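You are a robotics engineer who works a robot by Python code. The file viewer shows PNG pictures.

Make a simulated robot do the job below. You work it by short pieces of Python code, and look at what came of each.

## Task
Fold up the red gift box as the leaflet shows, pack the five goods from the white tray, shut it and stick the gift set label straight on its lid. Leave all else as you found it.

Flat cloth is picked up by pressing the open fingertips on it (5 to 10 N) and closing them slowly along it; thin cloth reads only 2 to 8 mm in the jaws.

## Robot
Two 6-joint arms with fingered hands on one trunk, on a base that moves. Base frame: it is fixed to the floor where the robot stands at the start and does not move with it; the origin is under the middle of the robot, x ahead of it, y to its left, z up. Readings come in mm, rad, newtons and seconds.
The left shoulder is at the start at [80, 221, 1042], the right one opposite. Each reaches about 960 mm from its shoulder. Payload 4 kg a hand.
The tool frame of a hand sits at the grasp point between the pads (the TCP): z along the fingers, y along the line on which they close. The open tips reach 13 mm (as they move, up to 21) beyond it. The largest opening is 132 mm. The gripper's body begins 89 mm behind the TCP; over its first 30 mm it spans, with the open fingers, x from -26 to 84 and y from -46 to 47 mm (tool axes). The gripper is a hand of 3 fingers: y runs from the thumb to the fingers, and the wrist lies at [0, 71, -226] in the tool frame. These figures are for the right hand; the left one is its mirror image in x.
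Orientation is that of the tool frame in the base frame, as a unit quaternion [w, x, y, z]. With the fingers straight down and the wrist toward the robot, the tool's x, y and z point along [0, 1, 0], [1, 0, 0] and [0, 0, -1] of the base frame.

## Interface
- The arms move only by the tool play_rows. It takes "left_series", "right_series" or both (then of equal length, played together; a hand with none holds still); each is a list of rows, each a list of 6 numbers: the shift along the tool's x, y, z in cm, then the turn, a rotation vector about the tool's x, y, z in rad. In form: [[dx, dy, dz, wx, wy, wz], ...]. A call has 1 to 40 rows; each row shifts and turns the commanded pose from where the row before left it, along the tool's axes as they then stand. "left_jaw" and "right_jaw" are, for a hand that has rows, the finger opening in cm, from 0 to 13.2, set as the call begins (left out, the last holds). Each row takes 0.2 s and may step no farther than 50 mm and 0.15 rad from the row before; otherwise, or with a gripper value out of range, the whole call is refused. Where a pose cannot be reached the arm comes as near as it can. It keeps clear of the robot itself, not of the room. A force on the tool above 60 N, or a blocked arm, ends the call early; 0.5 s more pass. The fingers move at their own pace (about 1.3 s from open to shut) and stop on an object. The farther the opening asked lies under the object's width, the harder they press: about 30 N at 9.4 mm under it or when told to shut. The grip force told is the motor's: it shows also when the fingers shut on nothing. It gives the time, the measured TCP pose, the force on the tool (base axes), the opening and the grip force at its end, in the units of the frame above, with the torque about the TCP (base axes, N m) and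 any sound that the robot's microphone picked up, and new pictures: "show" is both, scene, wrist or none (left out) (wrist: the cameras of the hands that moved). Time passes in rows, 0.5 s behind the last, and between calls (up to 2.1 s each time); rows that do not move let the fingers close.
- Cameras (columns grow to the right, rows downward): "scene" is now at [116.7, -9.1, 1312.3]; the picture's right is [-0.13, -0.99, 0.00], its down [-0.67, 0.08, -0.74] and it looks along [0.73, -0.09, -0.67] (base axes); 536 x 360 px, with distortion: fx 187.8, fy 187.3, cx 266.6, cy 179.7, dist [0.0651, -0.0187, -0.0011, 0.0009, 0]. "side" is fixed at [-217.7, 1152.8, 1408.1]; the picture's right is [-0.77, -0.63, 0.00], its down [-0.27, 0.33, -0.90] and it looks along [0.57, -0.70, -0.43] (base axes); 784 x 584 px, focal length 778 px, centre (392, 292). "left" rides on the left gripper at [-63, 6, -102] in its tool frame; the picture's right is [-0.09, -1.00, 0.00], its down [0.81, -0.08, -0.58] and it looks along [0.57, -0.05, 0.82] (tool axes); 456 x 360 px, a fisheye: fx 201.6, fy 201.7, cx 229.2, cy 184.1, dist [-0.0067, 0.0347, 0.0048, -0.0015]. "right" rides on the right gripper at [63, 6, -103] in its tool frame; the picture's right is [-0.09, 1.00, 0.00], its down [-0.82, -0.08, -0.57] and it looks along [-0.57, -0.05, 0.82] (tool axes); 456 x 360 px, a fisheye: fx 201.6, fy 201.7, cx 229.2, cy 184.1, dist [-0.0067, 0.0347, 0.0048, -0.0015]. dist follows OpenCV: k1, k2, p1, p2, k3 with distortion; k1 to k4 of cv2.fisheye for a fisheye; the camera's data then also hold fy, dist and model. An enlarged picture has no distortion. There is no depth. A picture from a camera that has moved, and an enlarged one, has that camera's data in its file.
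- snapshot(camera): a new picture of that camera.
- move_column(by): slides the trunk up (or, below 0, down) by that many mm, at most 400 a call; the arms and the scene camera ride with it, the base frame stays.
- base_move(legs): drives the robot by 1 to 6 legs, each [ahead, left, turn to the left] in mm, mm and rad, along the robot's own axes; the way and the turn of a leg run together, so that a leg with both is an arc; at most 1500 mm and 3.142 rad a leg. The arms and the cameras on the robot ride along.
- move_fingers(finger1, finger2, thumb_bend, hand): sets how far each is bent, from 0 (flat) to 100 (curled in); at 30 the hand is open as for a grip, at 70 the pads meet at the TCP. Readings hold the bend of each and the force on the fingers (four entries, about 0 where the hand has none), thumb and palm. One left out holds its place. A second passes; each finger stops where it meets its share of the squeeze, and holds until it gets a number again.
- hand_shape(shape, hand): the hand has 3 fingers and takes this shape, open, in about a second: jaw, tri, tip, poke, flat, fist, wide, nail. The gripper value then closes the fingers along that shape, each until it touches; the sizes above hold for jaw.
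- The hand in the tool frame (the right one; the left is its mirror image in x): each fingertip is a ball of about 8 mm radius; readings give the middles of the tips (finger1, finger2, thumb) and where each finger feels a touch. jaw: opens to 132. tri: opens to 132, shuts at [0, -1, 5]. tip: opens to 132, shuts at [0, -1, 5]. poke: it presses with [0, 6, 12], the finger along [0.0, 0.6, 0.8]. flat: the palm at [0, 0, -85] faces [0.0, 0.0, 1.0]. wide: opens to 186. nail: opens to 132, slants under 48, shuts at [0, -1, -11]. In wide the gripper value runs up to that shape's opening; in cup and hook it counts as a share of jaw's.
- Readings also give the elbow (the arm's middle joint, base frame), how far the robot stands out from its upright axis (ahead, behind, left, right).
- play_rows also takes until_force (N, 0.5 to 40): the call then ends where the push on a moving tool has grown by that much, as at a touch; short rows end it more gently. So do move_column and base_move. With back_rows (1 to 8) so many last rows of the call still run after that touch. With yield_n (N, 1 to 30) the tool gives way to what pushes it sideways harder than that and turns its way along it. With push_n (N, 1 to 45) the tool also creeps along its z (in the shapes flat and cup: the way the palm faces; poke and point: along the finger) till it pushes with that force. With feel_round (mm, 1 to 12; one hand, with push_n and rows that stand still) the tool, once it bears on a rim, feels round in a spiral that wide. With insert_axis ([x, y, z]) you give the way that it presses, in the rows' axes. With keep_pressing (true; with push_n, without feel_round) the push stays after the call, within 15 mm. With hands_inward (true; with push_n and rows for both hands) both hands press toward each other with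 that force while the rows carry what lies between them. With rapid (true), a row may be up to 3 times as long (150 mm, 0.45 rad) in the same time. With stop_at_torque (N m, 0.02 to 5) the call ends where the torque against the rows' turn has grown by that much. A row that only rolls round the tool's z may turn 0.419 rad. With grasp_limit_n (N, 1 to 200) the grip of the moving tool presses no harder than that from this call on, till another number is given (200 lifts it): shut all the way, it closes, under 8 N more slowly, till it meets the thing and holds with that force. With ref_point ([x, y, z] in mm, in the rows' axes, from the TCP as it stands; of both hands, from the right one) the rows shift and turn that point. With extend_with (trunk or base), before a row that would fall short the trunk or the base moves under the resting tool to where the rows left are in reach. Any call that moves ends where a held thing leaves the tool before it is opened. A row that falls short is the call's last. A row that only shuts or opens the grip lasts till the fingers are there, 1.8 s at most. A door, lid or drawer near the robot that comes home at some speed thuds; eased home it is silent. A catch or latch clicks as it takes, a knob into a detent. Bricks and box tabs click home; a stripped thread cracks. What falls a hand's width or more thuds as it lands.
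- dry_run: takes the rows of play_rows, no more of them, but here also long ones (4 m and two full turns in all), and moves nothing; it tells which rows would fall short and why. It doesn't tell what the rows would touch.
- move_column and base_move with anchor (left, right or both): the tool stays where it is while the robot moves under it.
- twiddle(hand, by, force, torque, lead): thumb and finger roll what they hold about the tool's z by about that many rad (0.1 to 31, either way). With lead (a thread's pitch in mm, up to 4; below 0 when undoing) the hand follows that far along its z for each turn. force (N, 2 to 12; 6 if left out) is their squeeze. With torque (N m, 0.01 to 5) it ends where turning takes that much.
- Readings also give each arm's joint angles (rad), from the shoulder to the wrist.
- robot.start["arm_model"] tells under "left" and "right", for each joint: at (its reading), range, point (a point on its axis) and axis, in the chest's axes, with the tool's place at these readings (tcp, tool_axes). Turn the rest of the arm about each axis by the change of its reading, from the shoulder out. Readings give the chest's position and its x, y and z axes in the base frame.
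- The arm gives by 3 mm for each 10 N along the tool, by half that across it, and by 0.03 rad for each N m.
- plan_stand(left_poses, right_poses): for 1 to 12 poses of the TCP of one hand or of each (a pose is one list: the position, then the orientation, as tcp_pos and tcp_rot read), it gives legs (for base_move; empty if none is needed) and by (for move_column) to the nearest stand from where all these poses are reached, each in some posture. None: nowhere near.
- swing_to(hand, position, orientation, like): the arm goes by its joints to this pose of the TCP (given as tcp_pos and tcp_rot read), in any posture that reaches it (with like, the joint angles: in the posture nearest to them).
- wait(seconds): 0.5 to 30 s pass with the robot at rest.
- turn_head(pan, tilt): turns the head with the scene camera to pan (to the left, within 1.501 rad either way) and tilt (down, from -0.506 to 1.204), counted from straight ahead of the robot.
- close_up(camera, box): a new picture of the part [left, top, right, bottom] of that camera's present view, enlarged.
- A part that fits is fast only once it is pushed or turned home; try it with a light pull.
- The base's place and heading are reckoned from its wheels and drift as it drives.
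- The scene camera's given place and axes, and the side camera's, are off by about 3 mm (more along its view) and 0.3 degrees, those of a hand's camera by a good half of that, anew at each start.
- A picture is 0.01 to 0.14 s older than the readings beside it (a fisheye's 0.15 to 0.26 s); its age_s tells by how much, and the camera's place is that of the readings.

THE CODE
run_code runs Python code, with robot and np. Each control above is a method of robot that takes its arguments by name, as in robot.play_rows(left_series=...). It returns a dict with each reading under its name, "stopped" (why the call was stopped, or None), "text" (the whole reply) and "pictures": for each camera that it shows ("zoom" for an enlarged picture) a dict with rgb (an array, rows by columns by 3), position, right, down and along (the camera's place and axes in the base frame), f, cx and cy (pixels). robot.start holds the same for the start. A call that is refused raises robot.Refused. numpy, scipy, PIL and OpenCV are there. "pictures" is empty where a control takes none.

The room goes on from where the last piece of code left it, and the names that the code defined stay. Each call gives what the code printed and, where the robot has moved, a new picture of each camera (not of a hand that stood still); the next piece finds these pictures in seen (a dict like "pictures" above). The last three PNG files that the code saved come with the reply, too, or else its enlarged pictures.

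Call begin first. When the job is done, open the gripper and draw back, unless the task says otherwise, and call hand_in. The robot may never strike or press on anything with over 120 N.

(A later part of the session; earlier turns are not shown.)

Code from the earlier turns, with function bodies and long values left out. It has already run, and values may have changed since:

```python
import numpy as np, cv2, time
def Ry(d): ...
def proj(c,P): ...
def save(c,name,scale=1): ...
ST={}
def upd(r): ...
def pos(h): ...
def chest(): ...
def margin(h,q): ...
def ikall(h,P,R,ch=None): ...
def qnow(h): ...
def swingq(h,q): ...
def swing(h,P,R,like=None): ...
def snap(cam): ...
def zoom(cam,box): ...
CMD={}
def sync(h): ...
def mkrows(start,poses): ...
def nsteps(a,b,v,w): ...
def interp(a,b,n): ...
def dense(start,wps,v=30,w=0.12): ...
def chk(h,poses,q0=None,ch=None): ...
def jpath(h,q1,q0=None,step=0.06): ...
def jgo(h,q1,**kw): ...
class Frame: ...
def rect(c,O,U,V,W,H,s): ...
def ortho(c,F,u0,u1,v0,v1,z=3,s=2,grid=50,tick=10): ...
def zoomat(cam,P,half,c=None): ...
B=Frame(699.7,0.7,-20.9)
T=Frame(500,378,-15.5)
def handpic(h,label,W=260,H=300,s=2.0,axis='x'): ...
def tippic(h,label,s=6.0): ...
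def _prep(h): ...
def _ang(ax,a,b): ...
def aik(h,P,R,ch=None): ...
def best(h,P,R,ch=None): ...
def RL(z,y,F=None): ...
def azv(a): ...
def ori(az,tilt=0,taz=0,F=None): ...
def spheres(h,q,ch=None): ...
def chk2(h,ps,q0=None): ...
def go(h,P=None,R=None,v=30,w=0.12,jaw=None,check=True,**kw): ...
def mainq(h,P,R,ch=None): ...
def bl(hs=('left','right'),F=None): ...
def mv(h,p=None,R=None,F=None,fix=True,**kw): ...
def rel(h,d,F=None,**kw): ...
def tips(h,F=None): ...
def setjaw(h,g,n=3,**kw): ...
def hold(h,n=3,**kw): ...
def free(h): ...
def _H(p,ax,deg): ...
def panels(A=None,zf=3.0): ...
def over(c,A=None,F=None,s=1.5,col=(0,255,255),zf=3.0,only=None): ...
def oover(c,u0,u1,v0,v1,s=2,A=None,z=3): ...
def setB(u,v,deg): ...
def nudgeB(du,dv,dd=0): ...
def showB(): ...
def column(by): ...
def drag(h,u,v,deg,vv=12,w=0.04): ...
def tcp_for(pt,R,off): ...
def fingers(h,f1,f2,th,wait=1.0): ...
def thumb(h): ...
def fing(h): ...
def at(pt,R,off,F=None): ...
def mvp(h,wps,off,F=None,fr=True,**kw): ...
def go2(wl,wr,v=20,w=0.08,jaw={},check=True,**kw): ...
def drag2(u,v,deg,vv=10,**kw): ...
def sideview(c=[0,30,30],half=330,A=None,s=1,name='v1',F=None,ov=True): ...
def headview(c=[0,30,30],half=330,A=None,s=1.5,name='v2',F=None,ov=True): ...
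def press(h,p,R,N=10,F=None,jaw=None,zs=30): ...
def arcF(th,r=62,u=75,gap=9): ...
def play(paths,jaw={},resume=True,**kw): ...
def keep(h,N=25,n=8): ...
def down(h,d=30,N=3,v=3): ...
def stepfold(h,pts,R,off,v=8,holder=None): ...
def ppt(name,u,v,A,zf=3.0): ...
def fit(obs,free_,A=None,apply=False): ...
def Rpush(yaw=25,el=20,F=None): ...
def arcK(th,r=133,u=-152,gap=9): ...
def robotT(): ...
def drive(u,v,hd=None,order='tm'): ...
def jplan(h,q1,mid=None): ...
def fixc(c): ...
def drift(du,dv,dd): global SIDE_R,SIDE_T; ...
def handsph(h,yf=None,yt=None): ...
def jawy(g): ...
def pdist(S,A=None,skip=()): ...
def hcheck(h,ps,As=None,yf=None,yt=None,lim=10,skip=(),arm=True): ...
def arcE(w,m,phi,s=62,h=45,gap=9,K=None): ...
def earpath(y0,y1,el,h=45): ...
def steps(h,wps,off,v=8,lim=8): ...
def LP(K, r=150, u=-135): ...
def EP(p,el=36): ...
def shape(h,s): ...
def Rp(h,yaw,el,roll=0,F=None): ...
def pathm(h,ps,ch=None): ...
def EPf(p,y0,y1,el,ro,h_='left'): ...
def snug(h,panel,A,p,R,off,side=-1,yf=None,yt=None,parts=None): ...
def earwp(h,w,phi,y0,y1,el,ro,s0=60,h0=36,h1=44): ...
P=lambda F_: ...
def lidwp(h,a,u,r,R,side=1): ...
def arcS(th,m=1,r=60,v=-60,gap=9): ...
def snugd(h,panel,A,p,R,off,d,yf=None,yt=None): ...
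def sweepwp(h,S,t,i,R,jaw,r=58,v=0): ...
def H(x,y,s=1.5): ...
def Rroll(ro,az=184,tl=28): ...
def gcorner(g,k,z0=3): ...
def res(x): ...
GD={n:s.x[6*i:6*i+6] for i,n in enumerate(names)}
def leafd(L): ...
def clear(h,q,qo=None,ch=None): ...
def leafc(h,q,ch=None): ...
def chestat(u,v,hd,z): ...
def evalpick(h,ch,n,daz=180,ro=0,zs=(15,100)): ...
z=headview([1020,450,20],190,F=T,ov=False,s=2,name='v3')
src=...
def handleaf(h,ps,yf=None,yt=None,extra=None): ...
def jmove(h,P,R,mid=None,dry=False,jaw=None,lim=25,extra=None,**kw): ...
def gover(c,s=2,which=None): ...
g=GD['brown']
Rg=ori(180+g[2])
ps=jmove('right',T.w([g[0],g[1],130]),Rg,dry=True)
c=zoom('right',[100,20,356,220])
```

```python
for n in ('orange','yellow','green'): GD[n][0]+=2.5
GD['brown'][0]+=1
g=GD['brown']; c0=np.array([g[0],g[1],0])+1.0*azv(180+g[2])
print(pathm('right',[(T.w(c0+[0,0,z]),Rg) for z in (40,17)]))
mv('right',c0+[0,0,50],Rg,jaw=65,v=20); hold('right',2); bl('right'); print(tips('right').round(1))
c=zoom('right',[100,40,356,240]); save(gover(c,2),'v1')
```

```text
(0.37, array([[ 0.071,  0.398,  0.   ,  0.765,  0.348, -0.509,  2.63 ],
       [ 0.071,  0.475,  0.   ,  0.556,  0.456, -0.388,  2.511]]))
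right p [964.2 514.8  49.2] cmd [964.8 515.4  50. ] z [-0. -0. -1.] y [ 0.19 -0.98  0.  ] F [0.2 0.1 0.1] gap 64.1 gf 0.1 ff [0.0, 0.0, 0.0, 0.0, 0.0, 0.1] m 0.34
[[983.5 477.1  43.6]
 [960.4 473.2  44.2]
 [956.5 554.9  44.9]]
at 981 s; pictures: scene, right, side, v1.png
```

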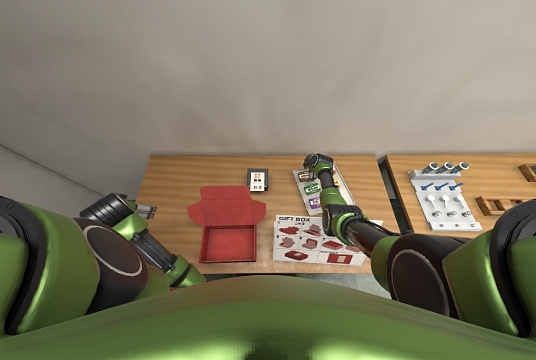

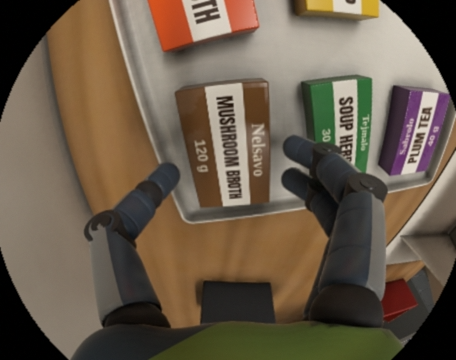

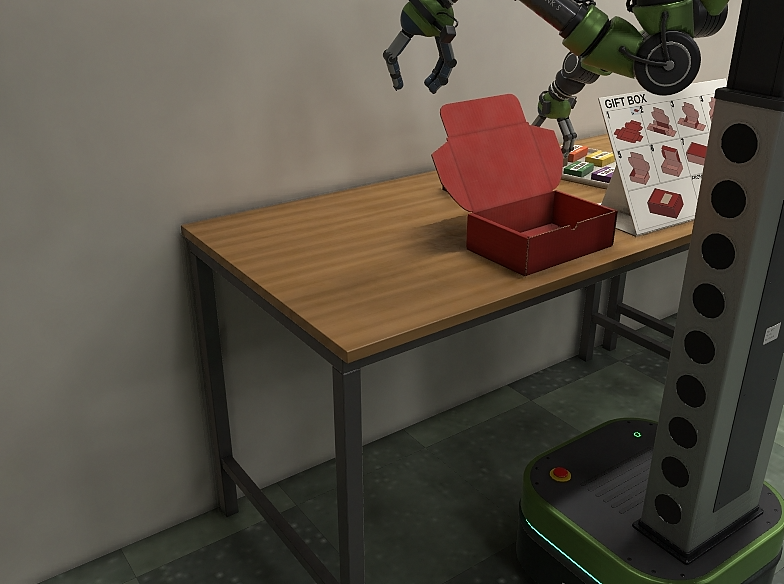

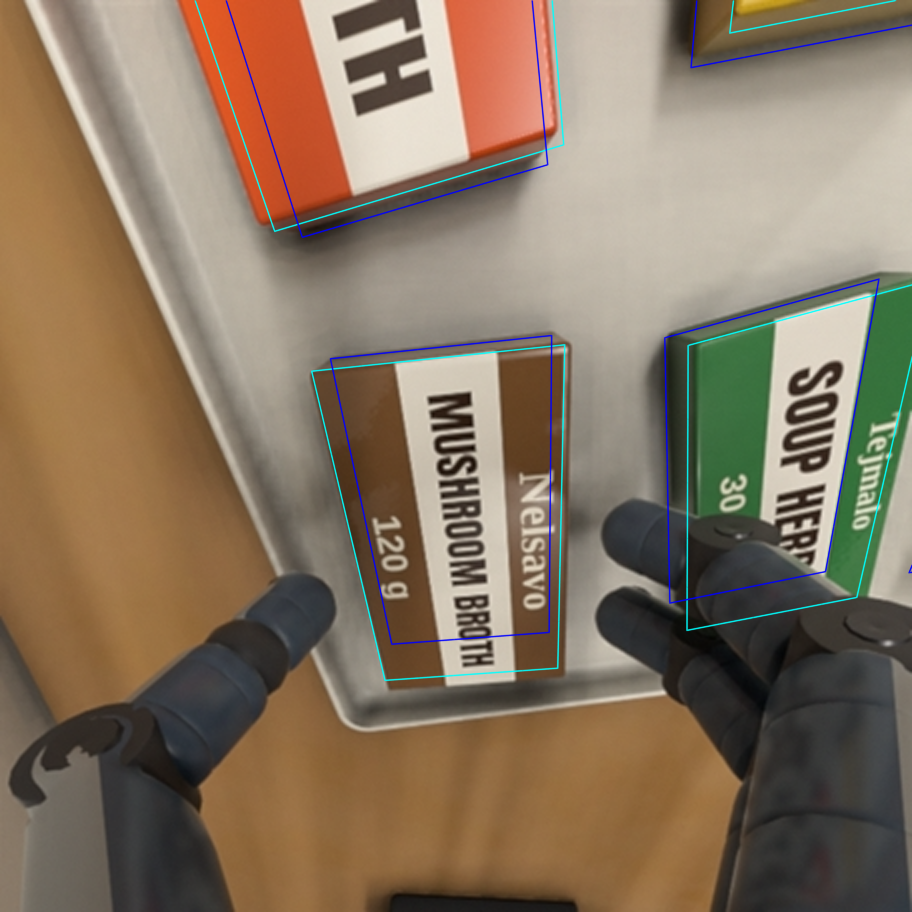

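```python
r=rel('right',[0,0,-30],v=4,until_force=2.5); bl('right'); print(tips('right').round(1))
if not r['stopped']:
    setjaw('right',0,n=7,grasp_limit_n=12); bl('right'); print(ST['right_touch'])
    zpick=T.l(pos('right'))[2]
    rel('right',[0,0,60],v=8); hold('right',3); bl('right')
c=zoom('right',[100,40,356,240]); save(c,'v1',2)
```

```text
right p [964.7 516.4  20.7] cmd [964.8 515.4  20. ] z [-0. -0. -1.] y [ 0.19 -0.98  0.  ] F [-0.9  0.1 -0.2] gap 64.1 gf 0.0 ff [0.0, 0.0, 0.1, 0.0, 0.0, 0.1] m 0.46
[[984.  478.6  15.1]
 [960.9 474.8  15.7]
 [957.  556.5  16.4]]
right p [964.6 516.4  20.4] cmd [964.8 515.4  20. ] z [-0. -0. -1.] y [ 0.19 -0.98  0.  ] F [-0.2  0.2 -0.1] gap 53.2 gf 12.2 ff [5.9, 5.9, 0.1, 0.1, 11.8, 0.1] m 0.46
[[10.9, 29.5, 5.0], [-12.0, 29.2, 5.0], [0.4, -28.8, 3.8]]
right p [964.2 516.8  80.1] cmd [964.8 515.4  80. ] z [-0. -0. -1.] y [ 0.19 -0.98  0.  ] F [-0.   0.3 -1.3] gap 53.2 gf 12.1 ff [5.9, 5.9, 0.0, 0.1, 11.8, 0.0] m 0.28
at 989 s; pictures: scene, right, side, v1.png
```

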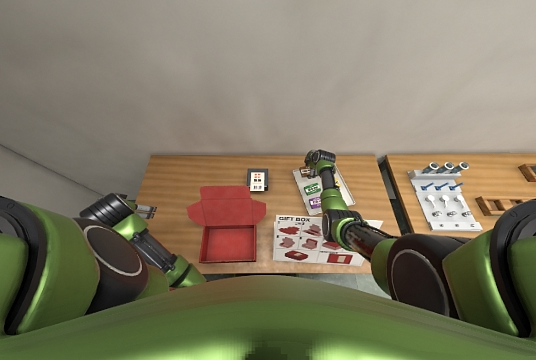

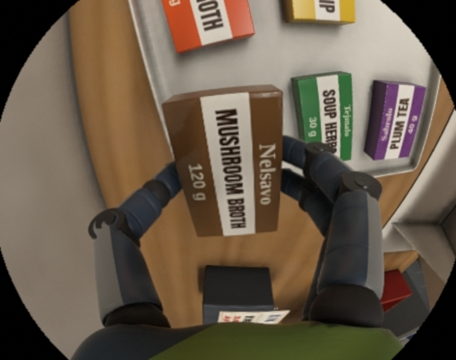

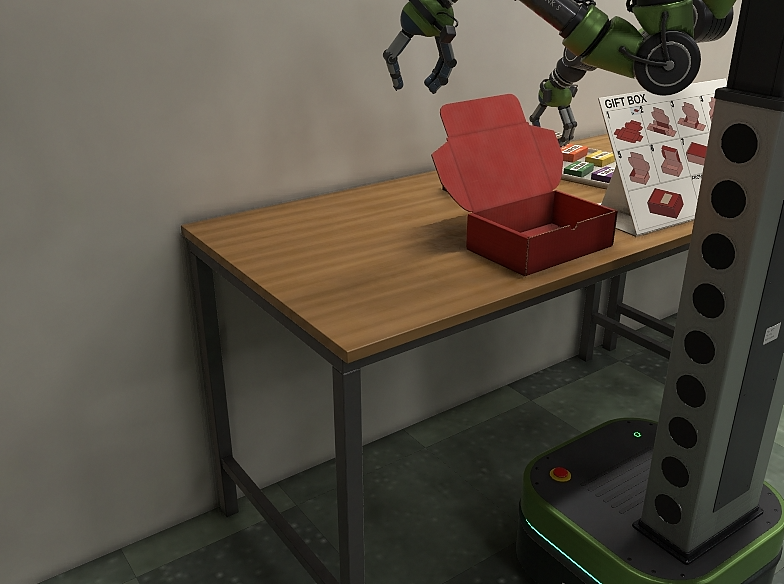

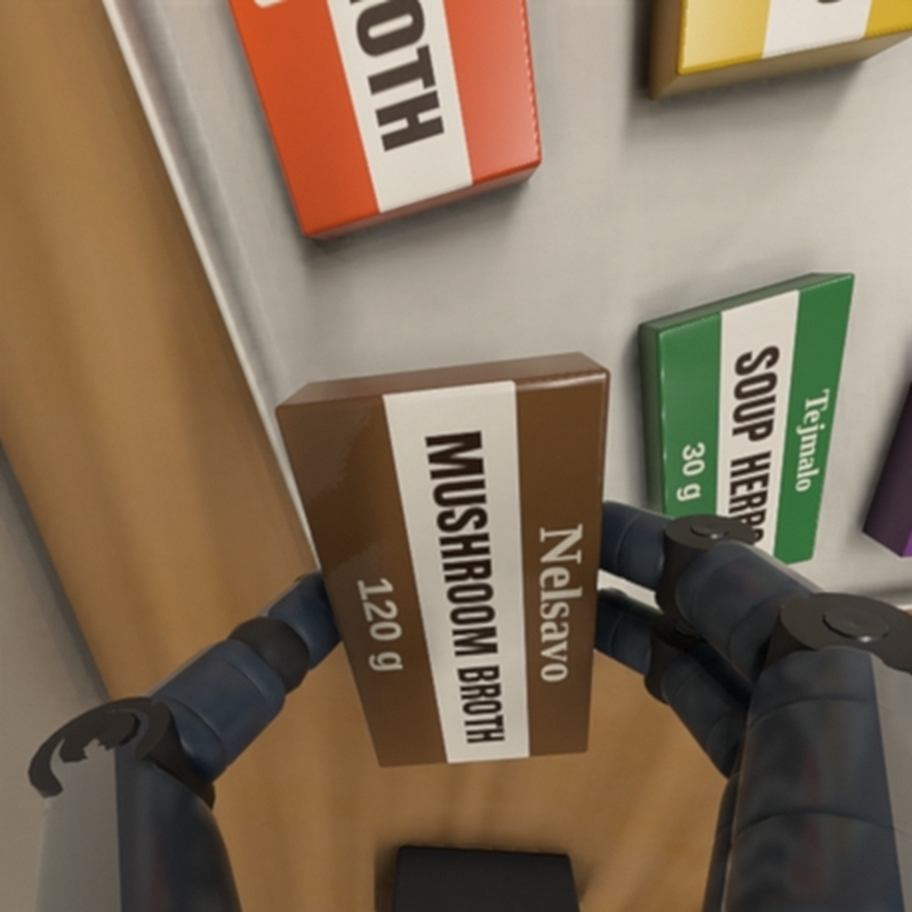

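```python
for az in (0,180,270):
  for u in (-52,52):
    for zc in (1565,1590):
        ch=(np.r_[chest()[0][:2],zc],chest()[1])
        ps=[(B.w([u,0,z]),ori(az,F=B)) for z in (20,60,120,200,300)]
        print(az,u,zc,[pathm('right',[p],ch)[0] for p in ps],mainq('right',*ps[0],ch).round(2))
for az,v in ((0,-5),(0,0),(180,0),(180,5)):
    print(az,v); hcheck('right',[(B.w([u,v,z]),ori(az,F=B)) for u in(-52,52) for z in (20,40,60,120)],None,*jawy(66),lim=25,arm=False)
```

```text
Traceback (most recent call last):
  File "code145", line 6, in <module>
    print(az,u,zc,[pathm('right',[p],ch)[0] for p in ps],mainq('right',*ps[0],ch).round(2))
                                                         ~~~~~^^^^^^^^^^^^^^^^^^^
ValueError: attempt to get argmin of an empty sequence
at 989 s; pictures: none, as the robot has not moved
```

```python
for az in (0,180,270):
  for u in (-52,52):
    for zc in (1500,1530,1565):
        ch=(np.r_[chest()[0][:2],zc],chest()[1])
        ps=[(B.w([u,0,z]),ori(az,F=B)) for z in (20,60,120,200,300)]
        Q=pathm('right',ps[:1],ch)[1]
        print(az,u,zc,[pathm('right',[p],ch)[0] for p in ps],None if Q is None else Q[0].round(2))
for az,v in ((0,-5),(0,0),(180,0),(180,5)):
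    print(az,v); hcheck('right',[(B.w([u,v,z]),ori(az,F=B)) for u in(-52,52) for z in (20,40,60,120)],None,*jawy(66),lim=25,arm=False)
```

```text
0 -52 1500 [0.35, 0.23, 0.08, -0.1, -0.28] [-1.11  0.42  0.    0.89  0.61 -1.66  1.03]
0 -52 1530 [0.46, 0.32, 0.15, -0.03, -0.23] [-1.11  0.48  0.    0.69  0.61 -1.54  0.95]
0 -52 1565 [-9, 0.44, 0.24, 0.04, -0.17] None
0 52 1500 [0.19, 0.08, -0.06, -0.24, -0.42] [-1.    0.12  0.    1.3   0.58 -1.82  1.  ]
0 52 1530 [0.27, 0.16, 0.01, -0.17, -0.37] [-1.    0.15  0.    1.17  0.57 -1.74  0.95]
0 52 1565 [0.38, 0.25, 0.09, -0.1, -0.31] [-1.    0.2   0.    1.    0.56 -1.63  0.88]
180 -52 1500 [0.48, 0.48, 0.47, 0.3, 0.09] [-1.39  0.25  0.    1.14 -0.71 -1.3  -1.61]
180 -52 1530 [0.48, 0.48, 0.48, 0.36, 0.15] [-1.39  0.28  0.    0.99 -0.73 -1.22 -1.53]
180 -52 1565 [0.48, 0.48, 0.48, 0.44, 0.22] [-1.39  0.35  0.    0.78 -0.78 -1.11 -1.42]
180 52 1500 [0.54, 0.54, 0.47, 0.29, 0.05] [-1.33 -0.04  0.    1.5  -0.7  -1.31 -1.7 ]
180 52 1530 [0.54, 0.54, 0.54, 0.36, 0.12] [-1.33 -0.02  0.    1.38 -0.71 -1.24 -1.64]
180 52 1565 [0.54, 0.54, 0.54, 0.44, 0.2] [-1.33  0.02  0.    1.23 -0.74 -1.15 -1.56]
270 -52 1500 [0.44, 0.39, 0.32, 0.25, 0.18] [-1.19  0.11  0.    1.32  0.36 -0.81  2.56]
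270 -52 1530 [0.49, 0.43, 0.35, 0.28, 0.2] [-1.19  0.14  0.    1.19  0.4  -0.72  2.51]
270 -52 1565 [0.58, 0.48, 0.39, 0.31, 0.23] [-1.19  0.18  0.    1.02  0.47 -0.6   2.42]
270 52 1500 [0.59, 0.53, 0.45, 0.36, 0.26] [-1.06 -0.14  0.    1.6   0.45 -0.88  2.41]
270 52 1530 [0.64, 0.57, 0.49, 0.4, 0.29] [-1.06 -0.12  0.    1.48  0.48 -0.8   2.36]
270 52 1565 [0.72, 0.63, 0.53, 0.43, 0.33] [-1.06 -0.09  0.    1.34  0.54 -0.71  2.28]
0 -5
  near: {'base': (4, 'fingtip', 0), 'F': (10, 'thumb1', 4), 'K': (18, 'fing1', 4), 'lid': (19, 'fing1', 5), 'table': (7, 'fingtip', 0)}
0 0
  near: {'base': (4, 'fingtip', 0), 'F': (15, 'thumb1', 0), 'K': (13, 'fing1', 4), 'lid': (14, 'fing1', 5), 'table': (7, 'fingtip', 0)}
180 0
  near: {'base': (4, 'fingtip', 0), 'F': (13, 'fing1', 0), 'K': (15, 'thumb1', 4), 'lid': (17, 'thumb1', 5), 'table': (7, 'fingtip', 0)}
180 5
  near: {'base': (4, 'fingtip', 0), 'F': (18, 'fing1', 0), 'K': (10, 'thumb1', 0), 'lid': (12, 'thumb1', 1), 'table': (7, 'fingtip', 0)}
at 989 s; pictures: none, as the robot has not moved
```

```python
src='''
EXG=np.array([[x,y,6,16] for x in(-36,-12,12,36) for y in(-18,18)],float)
def report(h,wps,extra=None,v=28,w=0.12,yf=None,yt=None):
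    ps=dense(CMD[h],wps,v,w); c=chk2(h,ps); hl=handleaf(h,ps,yf,yt,extra=extra)
    w_=hcheck(h,ps,None,yf,yt,lim=30)
    ge=min(min(d for d,_ in pdist(np.c_[B.l(P+extra[:,:3]@R.T),extra[:,3]]).values()) for P,R in ps) if extra is not None else 999
    print(len(ps),c,'hand-leaf %.0f good-box %.0f'%(hl,ge)); return c,hl,w_,ge
def carry(u,v=-2,az=360):
    return [(T.w([960,480,230]),ori(250,5,0)),(T.w([870,390,345]),ori(290,15,10)),(T.w([690,170,350]),ori(310,20,45)),(B.w([u+10,v-15,220]),ori(az-20,18,50,B)),(B.w([u,v-5,125]),ori(az,6,50,B))]
'''
open('lib25.py','w').write(src); exec(src)
column(-25)
for u in (-52,52):
    report('right',carry(u),EXG)
    print([pathm('right',[w])[0] for w in carry(u)])
```

```text
near: {}
40 {'e': 0.114, 'm': 0.0, 'jump': 0.16, 'arm': 28, 'room': 16, 'q': array([-1.14,  0.28,  0.  ,  1.28,  0.6 , -1.77,  1.14])} hand-leaf 45 good-box 36
[0.4, -0.09, 0.08, 0.37, 0.24]
  near: {}
37 {'e': 0.114, 'm': 0.0, 'jump': 0.15, 'arm': 81, 'room': 16, 'q': array([-1.02,  0.02,  0.  ,  1.61,  0.59, -1.89,  1.08])} hand-leaf 45 good-box 32
[0.4, -0.09, 0.08, 0.28, 0.11]
at 990 s; pictures: scene, right, left, side
```

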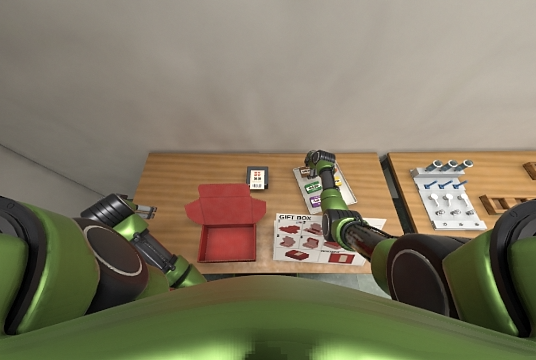

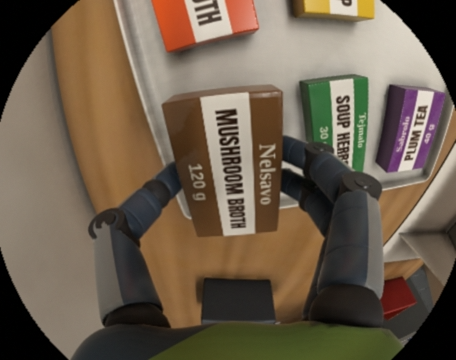

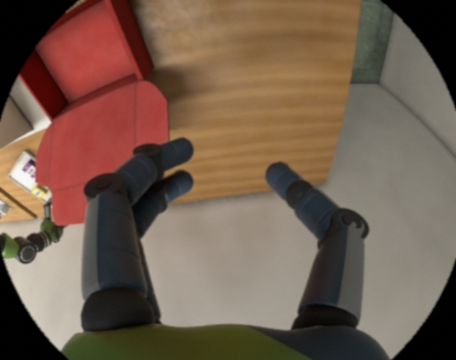

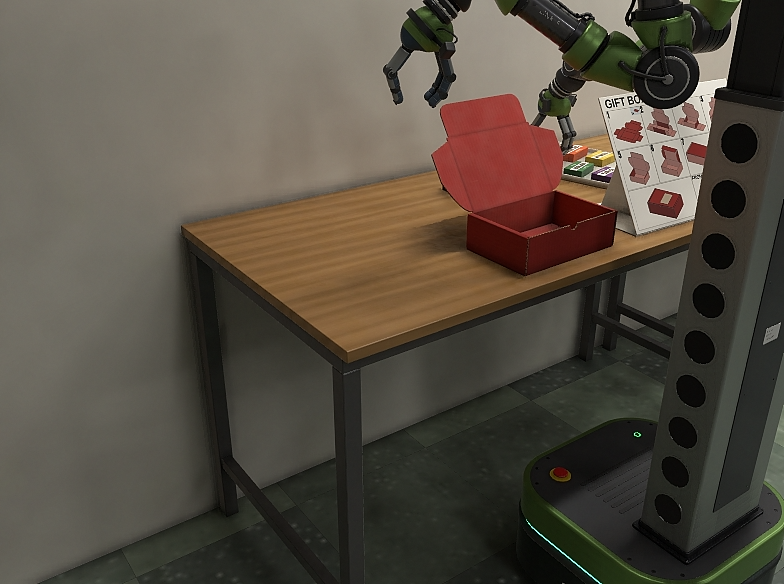

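```python
column(45)
print(ST['chest position'],clear('right',qnow('right')))
wl=[(T.w([130,60,330]),ori(285,16,60))]; report('left',wl)
def carry(u,v=-2,az=360):
    return [(T.w([965,500,220]),ori(240,8,0)),(T.w([880,420,345]),ori(275,28,10)),(T.w([690,190,355]),ori(300,28,45)),(B.w([u+10,v-15,225]),ori(az-25,20,50,B)),(B.w([u,v-5,135]),ori(az,8,50,B))]
for u in (-52,52):
    report('right',carry(u),EXG)
    print([pathm('right',[w])[0] for w in carry(u)])
```

```text
[207.6, -290.6, 1585.1] (np.float64(303.8141148018109), np.float64(54.17340397611643))
  near: {}
8 {'e': 0.0, 'm': 0.08, 'jump': 0.07, 'arm': 292, 'room': 284, 'q': array([ 1.28, -0.26,  0.  ,  2.3 , -0.33, -1.18, -2.52])} hand-leaf 451 good-box 999
  near: {}
40 {'e': 0.0, 'm': 0.14, 'jump': 0.15, 'arm': 44, 'room': 55, 'q': array([-1.14,  0.27,  0.  ,  1.21,  0.59, -1.67,  1.08])} hand-leaf 44 good-box 45
[0.66, 0.33, 0.14, 0.54, 0.34]
  near: {}
38 {'e': 0.0, 'm': 0.14, 'jump': 0.15, 'arm': 97, 'room': 55, 'q': array([-1.03,  0.01,  0.  ,  1.54,  0.57, -1.79,  1.02])} hand-leaf 44 good-box 39
[0.66, 0.33, 0.14, 0.45, 0.21]
at 991 s; pictures: scene, right, left, side
```

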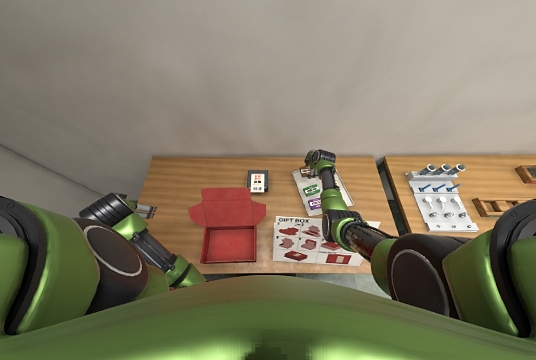

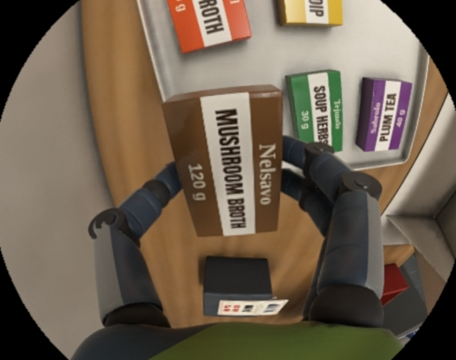

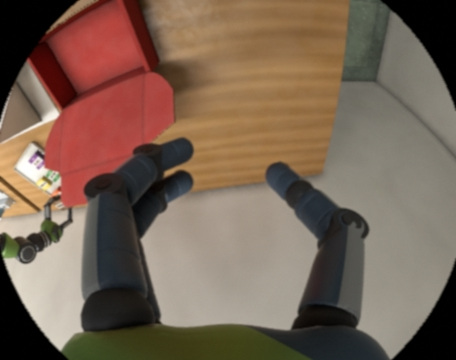

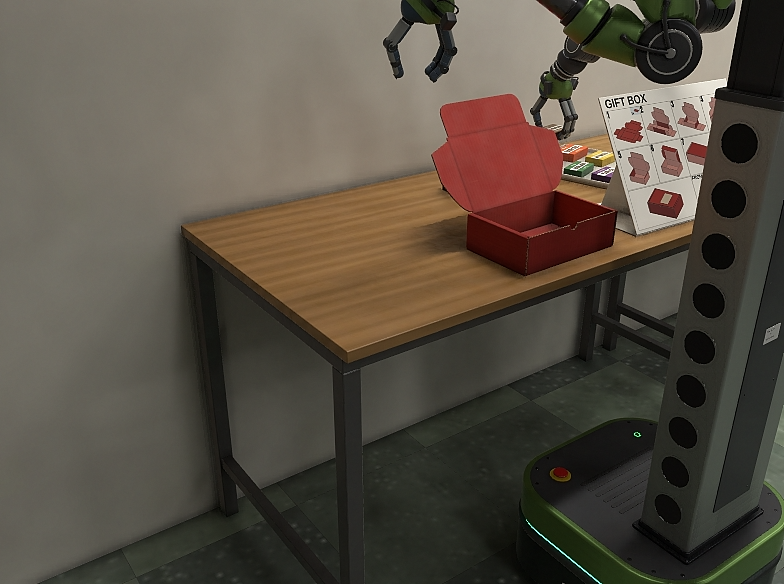

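```python
free('left'); go('left',wl)
free('right'); go('right',carry(-52),v=24,w=0.1); bl('right',B)
go('right',B.w([-52,-2,135]),ori(0,F=B)); column(-45); bl('right',B); print(clear('right',qnow('right')))
headview([0,0,50],200)
```

```text
right p [-52.   -8.8 132.7] cmd [-52.  -7. 135.] z [-0.11  0.09 -0.99] y [0.   1.   0.09] F [-0.4 -0.3 -1.9] gap 53.2 gf 12.4 ff [5.9, 5.9, 0.0, 0.0, 12.0, 0.0] m 0.34
right p [-50.6  -2.9  88.7] cmd [-50.6  -2.9  88.7] z [-0.  0. -1.] y [-0.  1.  0.] F [ 0.1 -0.6 -2.2] gap 53.2 gf 12.2 ff [5.9, 6.0, 0.0, 0.0, 11.8, 0.0] m 0.27
(np.float64(73.44121422658597), np.float64(92.61678264052316))
at 1006 s; pictures: scene, right, left, side, v2.png
```

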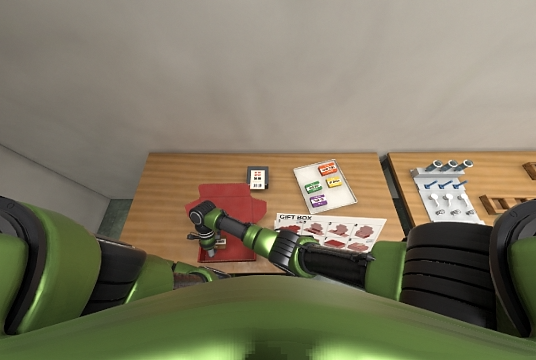

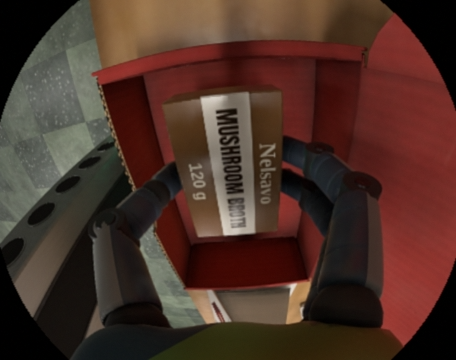

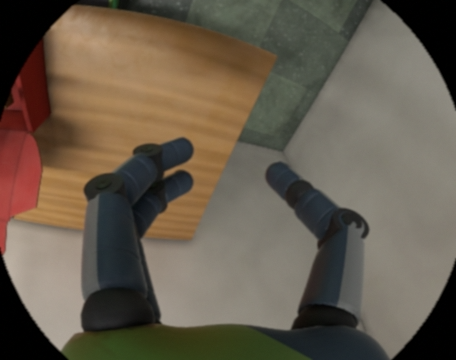

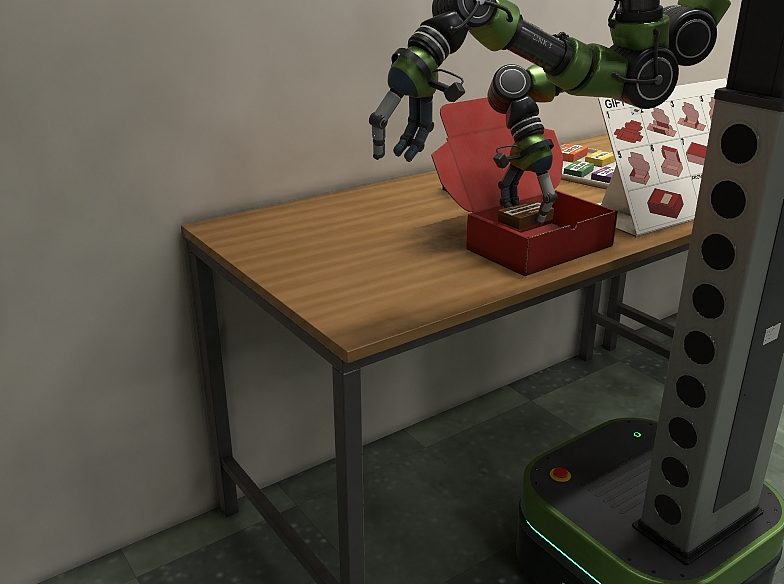

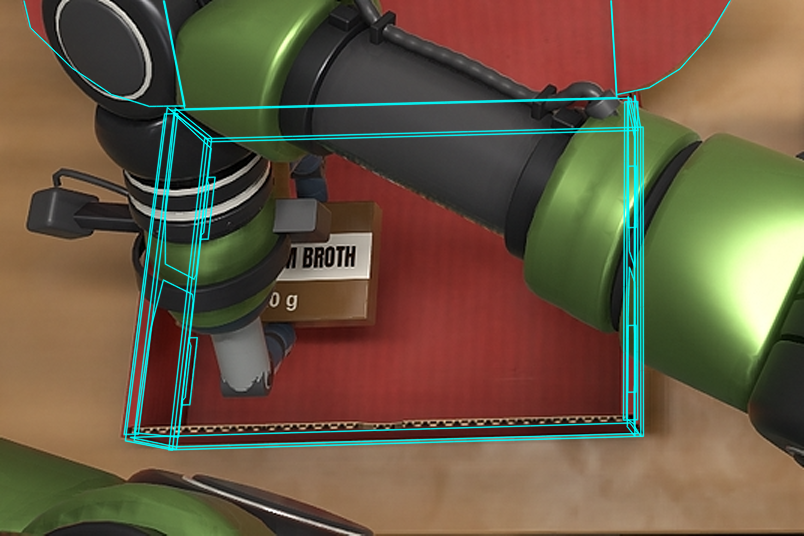

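```python
go('right',B.w([-50,-1,32]),ori(0,F=B),v=12); hold('right',2); bl('right',B)
r=down('right',16,2,v=2); bl('right',B); zput=B.l(pos('right'))[2]
setjaw('right',64,n=5); bl('right',B)
mv('right',[-50,-1,100],F=B,v=15); column(45)
c=zoom('right',[90,10,366,290]); save(over(c,s=1.5),'v1')
```

```text
right p [-50.5  -0.4  34.8] cmd [-50.  -1.  32.] z [ 0.  0. -1.] y [0.01 1.   0.  ] F [ 0.1 -0.4 -1.3] gap 53.2 gf 12.3 ff [5.9, 5.8, 0.0, 0.1, 11.9, 0.0] m 0.45
stopped: stopped in row 8 (right hand): the force on the tool changed by as much as was asked; the commanded pose now l
right p [-51.1  -0.8  17.8] cmd [-51.1  -0.8  17.8] z [-0.  0. -1.] y [0.01 1.   0.  ] F [-0.7 -0.1 -1. ] gap 53.2 gf 12.0 ff [6.2, 6.3, 0.1, 0.0, 12.5, 0.0] m 0.52
right p [-51.  -1.  18.] cmd [-51.1  -0.8  17.8] z [ 0.  0. -1.] y [0.01 1.   0.  ] F [-0.2  0.   0. ] gap 63.5 gf 0.0 ff [0.0, 0.0, 0.0, 0.0, 0.0, 0.0] m 0.52
at 1015 s; pictures: scene, right, left, side, v1.png
```

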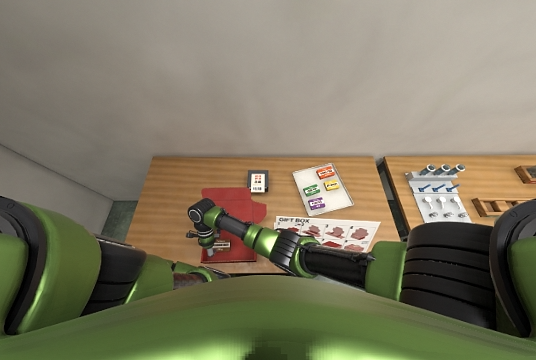

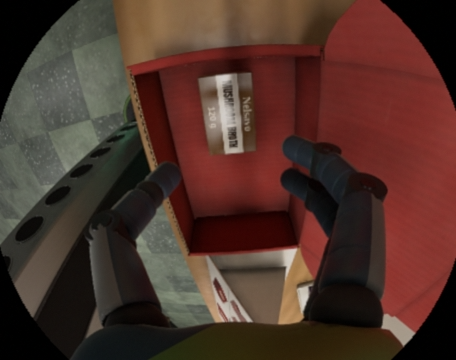

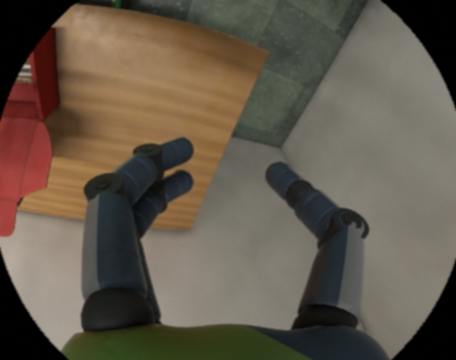

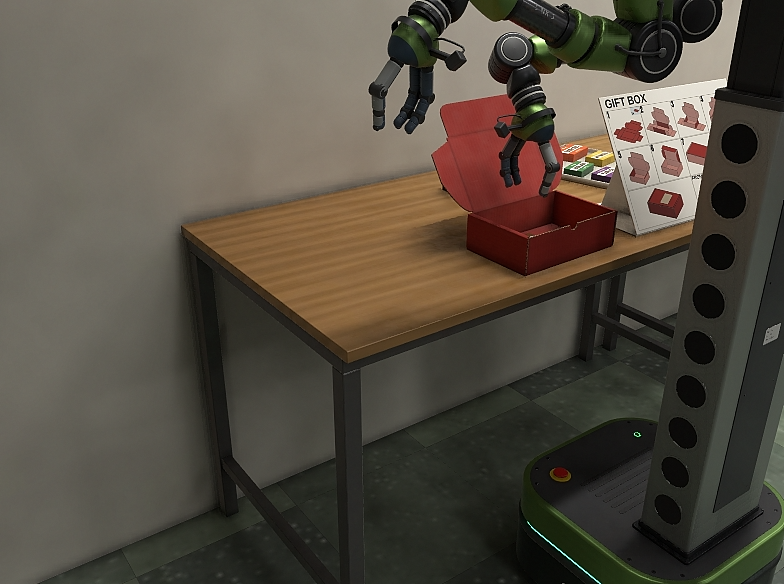

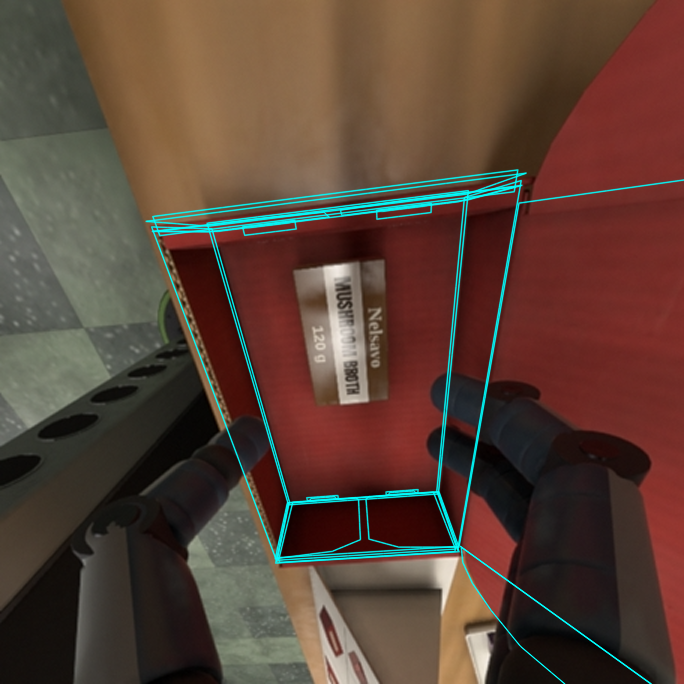

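```python
nudgeB(3,1.5)
src='''
def back(u,n,daz=180,z=125,ro=0):
    g=GD[n]; c=carry(u)[::-1]
    return c[1:4]+[(T.w([g[0],min(g[1],520),230]),ori(max(240,daz+g[2]),10,0)),(T.w([g[0],g[1],z]),ori(daz+g[2])@Ry(ro))]
def trunkfor(n,daz=180,ro=0):
    g=GD[n]; R=ori(daz+g[2])@Ry(ro)
    for zc in range(1590,1470,-10):
        ch=(np.r_[chest()[0][:2],zc],chest()[1]); o=[]
        for z in (17,45):
            s=aik('right',T.w([g[0],g[1],z]),R,ch)
            if s: q=s[int(np.argmin([abs(q[4]) for q in s]))]; o.append((round(margin('right',q),2),round(leafc('right',q,ch)),round(q[5],2)))
        if len(o)==2: print(zc,o)
'''
open('lib26.py','w').write(src); exec(src)
trunkfor('orange')
w=back(-52,'orange'); c,hl,w_,ge=report('right',w)
if c['e']<0.01 and c['room']>30 and hl>30:
    free('right'); go('right',w,v=28,w=0.12); hold('right',2); bl('right')
    c=zoom('right',[100,10,356,210]); save(gover(c,2),'v1')
```

```text
1520 [(0.31, 80, np.float64(-0.57)), (0.65, 55, np.float64(-0.73))]
1510 [(0.48, 59, np.float64(-0.64)), (0.72, 45, np.float64(-0.77))]
1500 [(0.58, 46, np.float64(-0.7)), (0.77, 36, np.float64(-0.81))]
1490 [(0.66, 33, np.float64(-0.74)), (0.74, 24, np.float64(-0.84))]
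1480 [(0.73, 20, np.float64(-0.78)), (0.72, 13, np.float64(-0.88))]
  near: {}
42 {'e': 0.0, 'm': 0.14, 'jump': 0.17, 'arm': 42, 'room': 88, 'q': array([ 0.31,  0.52,  0.  ,  0.78,  0.56, -0.79,  2.21])} hand-leaf 66 good-box 999
right p [1080.9  545.6  124.9] cmd [1084.3  546.2  125. ] z [-0.  0. -1.] y [ 0.31 -0.95 -0.  ] F [0.1 0.1 0.2] gap 63.5 gf 0.1 ff [0.1, 0.0, 0.0, 0.1, 0.1, 0.0] m 0.77
at 1026 s; pictures: scene, right, side, v1.png
```

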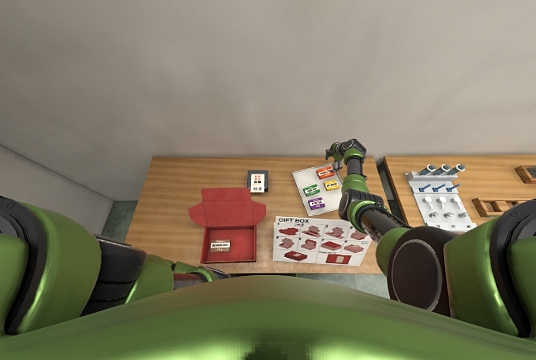

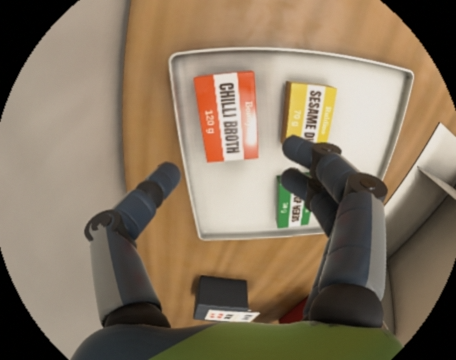

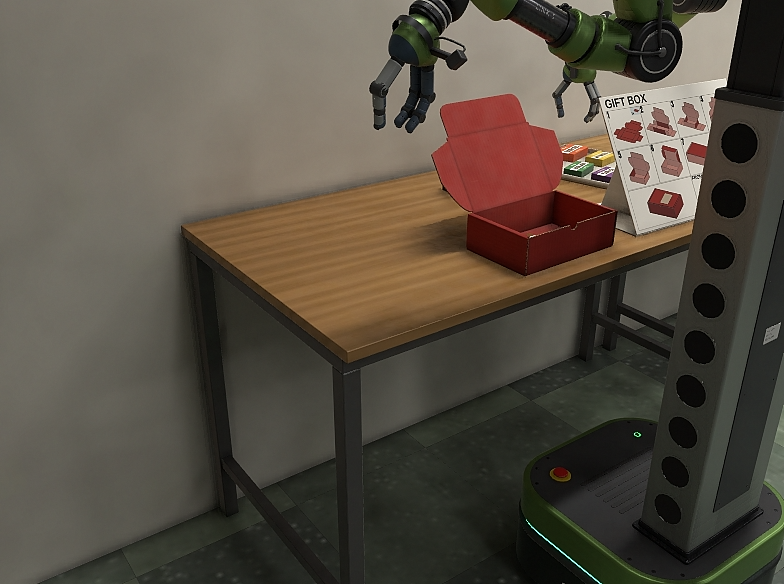

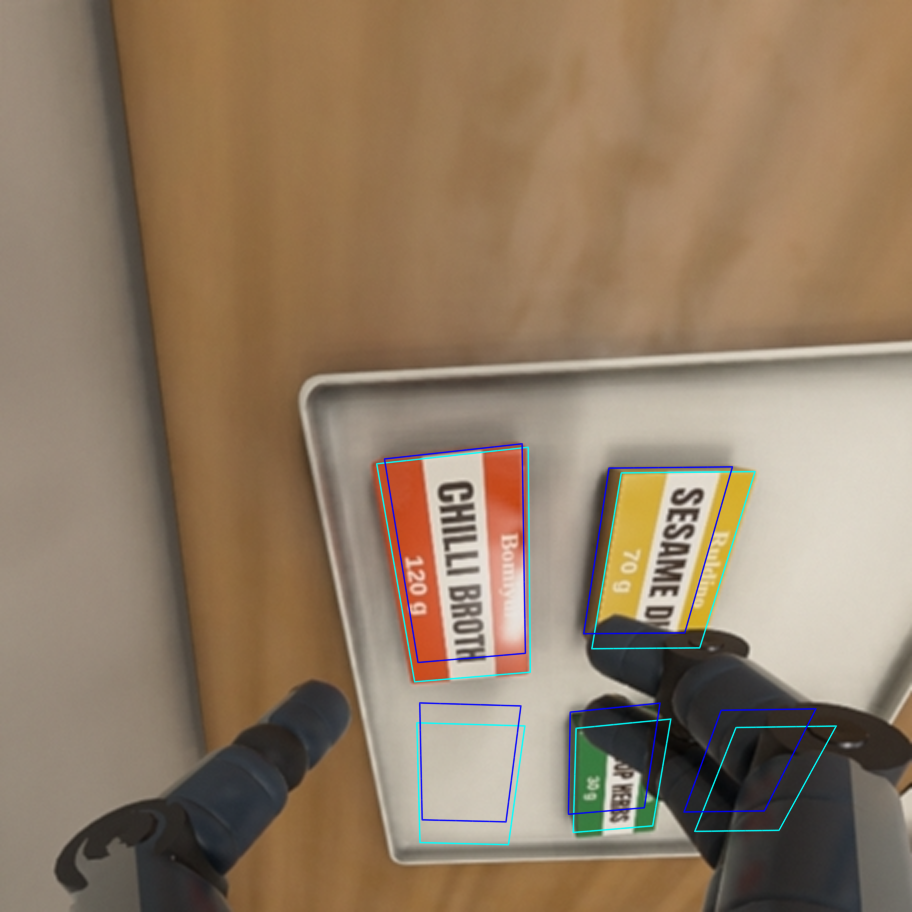

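```python
g=GD['orange']; g[1]+=1; Rg=ori(180+g[2]); c0=np.array([g[0],g[1],0])+0.5*azv(180+g[2])
column(1512-chest()[0][2])
mv('right',c0+[0,0,48],Rg,jaw=66,v=10); hold('right',2); bl('right'); print(c0,clear('right',qnow('right')))
c=zoom('right',[100,40,356,240]); save(gover(c,2,['orange','yellow']),'v1')
```

```text
right p [1084.8  547.2   48.3] cmd [1084.4  546.7   48. ] z [-0.  0. -1.] y [ 0.31 -0.95 -0.  ] F [ 0.3 -0.3  0.2] gap 65.0 gf 0.1 ff [0.0, 0.0, 0.1, 0.1, 0.1, 0.1] m 0.74
[1084.418  546.723    0.   ] (np.float64(312.24455921574736), np.float64(45.3453989782202))
at 1028 s; pictures: scene, right, left, side, v1.png
```

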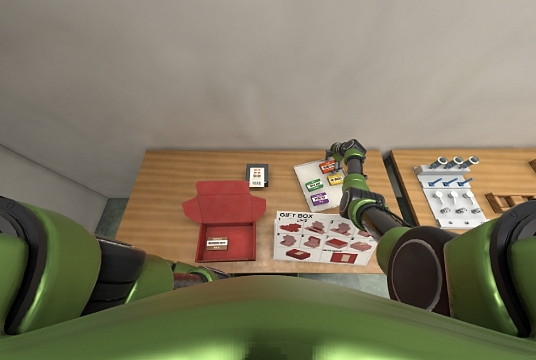

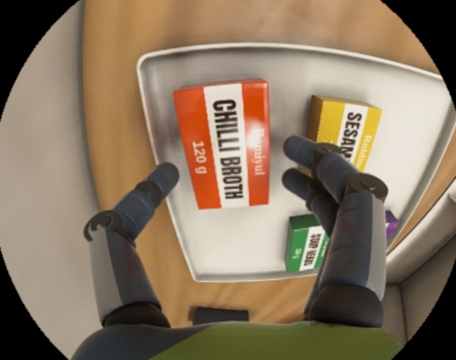

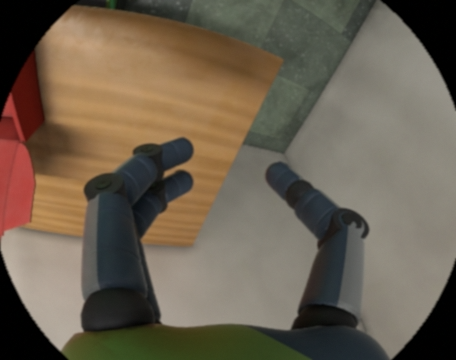

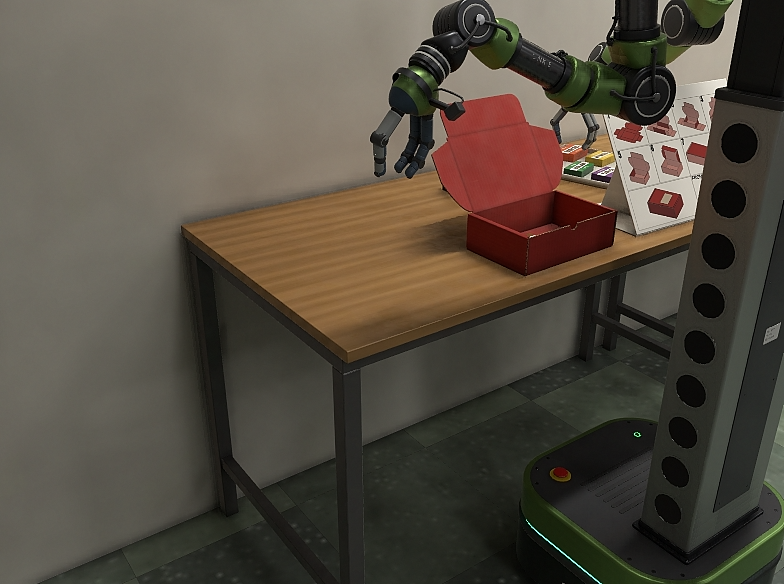

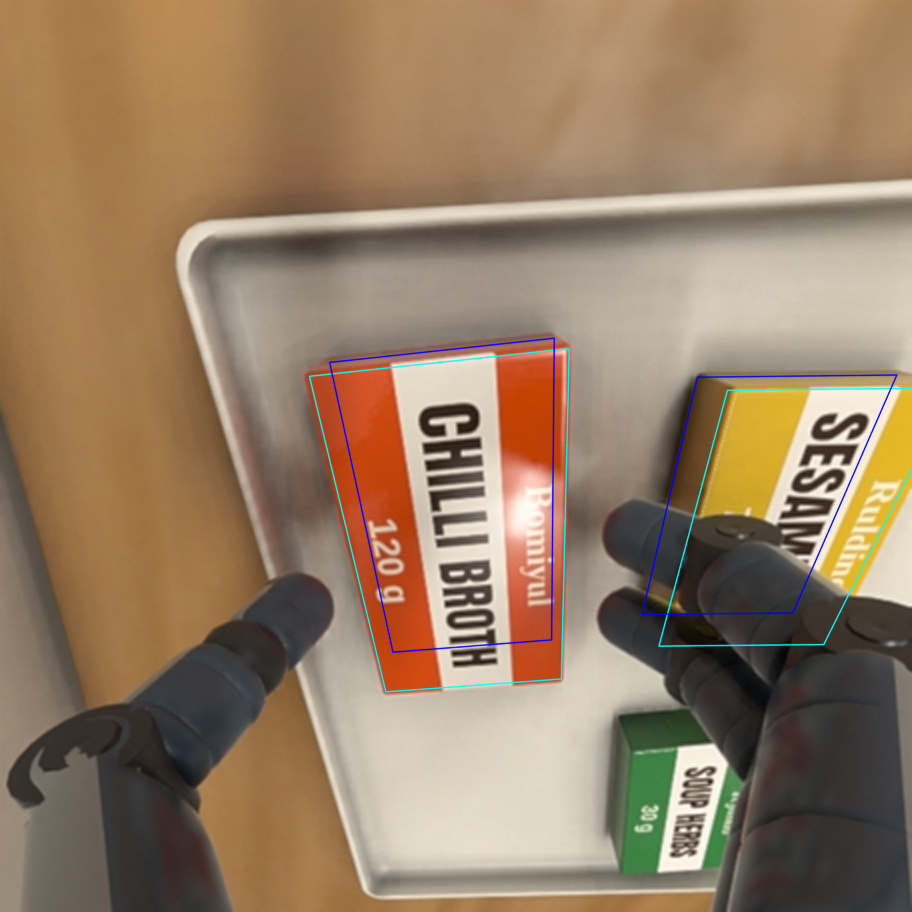

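```python
r=rel('right',[0,0,-28],v=4,until_force=2.5); bl('right')
if not r['stopped']:
    setjaw('right',0,n=7,grasp_limit_n=12); bl('right'); print(ST['right_touch'])
    rel('right',[0,0,15],v=5); column(1585-chest()[0][2]); hold('right',2); bl('right')
    w=[(T.w([1060,530,220]),ori(240,8,0))]+carry(50)[1:]
    c,hl,w_,ge=report('right',w,EXG)
    if c['e']<0.01 and c['room']>30 and hl>30 and ge>25 and 45<ST['right_finger_gap']<60:
        free('right'); go('right',w,v=24,w=0.1)
        go('right',B.w([49,-2,135]),ori(0,3,50,B)); bl('right',B)
        c=zoom('right',[90,10,366,290]); save(over(c,s=1.5),'v1')
```

```text
right p [1083.3  547.    18.8] cmd [1084.4  546.7   20. ] z [-0.  0. -1.] y [ 0.31 -0.95 -0.  ] F [ 0.1 -0.8  0.8] gap 65.0 gf 0.0 ff [0.3, 0.1, 0.0, 0.0, 0.0, 0.0] m 0.5
right p [1083.5  546.9   18.7] cmd [1084.4  546.7   20. ] z [-0. -0. -1.] y [ 0.31 -0.95 -0.  ] F [ 0.1 -0.1  0.4] gap 53.4 gf 12.1 ff [6.5, 6.0, 0.0, 0.0, 11.6, 0.1] m 0.49
[[11.4, 28.9, 6.8], [-11.7, 28.0, 5.5], [0.4, -30.4, 4.2]]
right p [1083.5  548.3  103. ] cmd [1083.3  548.5  102.6] z [-0.  0. -1.] y [ 0.31 -0.95 -0.  ] F [-0.  -0.3 -1.2] gap 53.3 gf 12.0 ff [5.9, 6.0, 0.0, 0.0, 11.8, 0.0] m 0.63
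  near: {}
39 {'e': 0.0, 'm': 0.14, 'jump': 0.13, 'arm': 62, 'room': 88, 'q': array([-1.02,  0.01,  0.  ,  1.54,  0.57, -1.8 ,  1.01])} hand-leaf 44 good-box 40
right p [ 48.3  -0.6 135.8] cmd [ 49.  -2. 135.] z [-0.04  0.03 -1.  ] y [0.   1.   0.03] F [ 0.2  0.1 -0.9] gap 53.1 gf 11.9 ff [5.8, 5.9, 0.0, 0.0, 11.7, 0.0] m 0.13
at 1046 s; pictures: scene, right, left, side, v1.png
```

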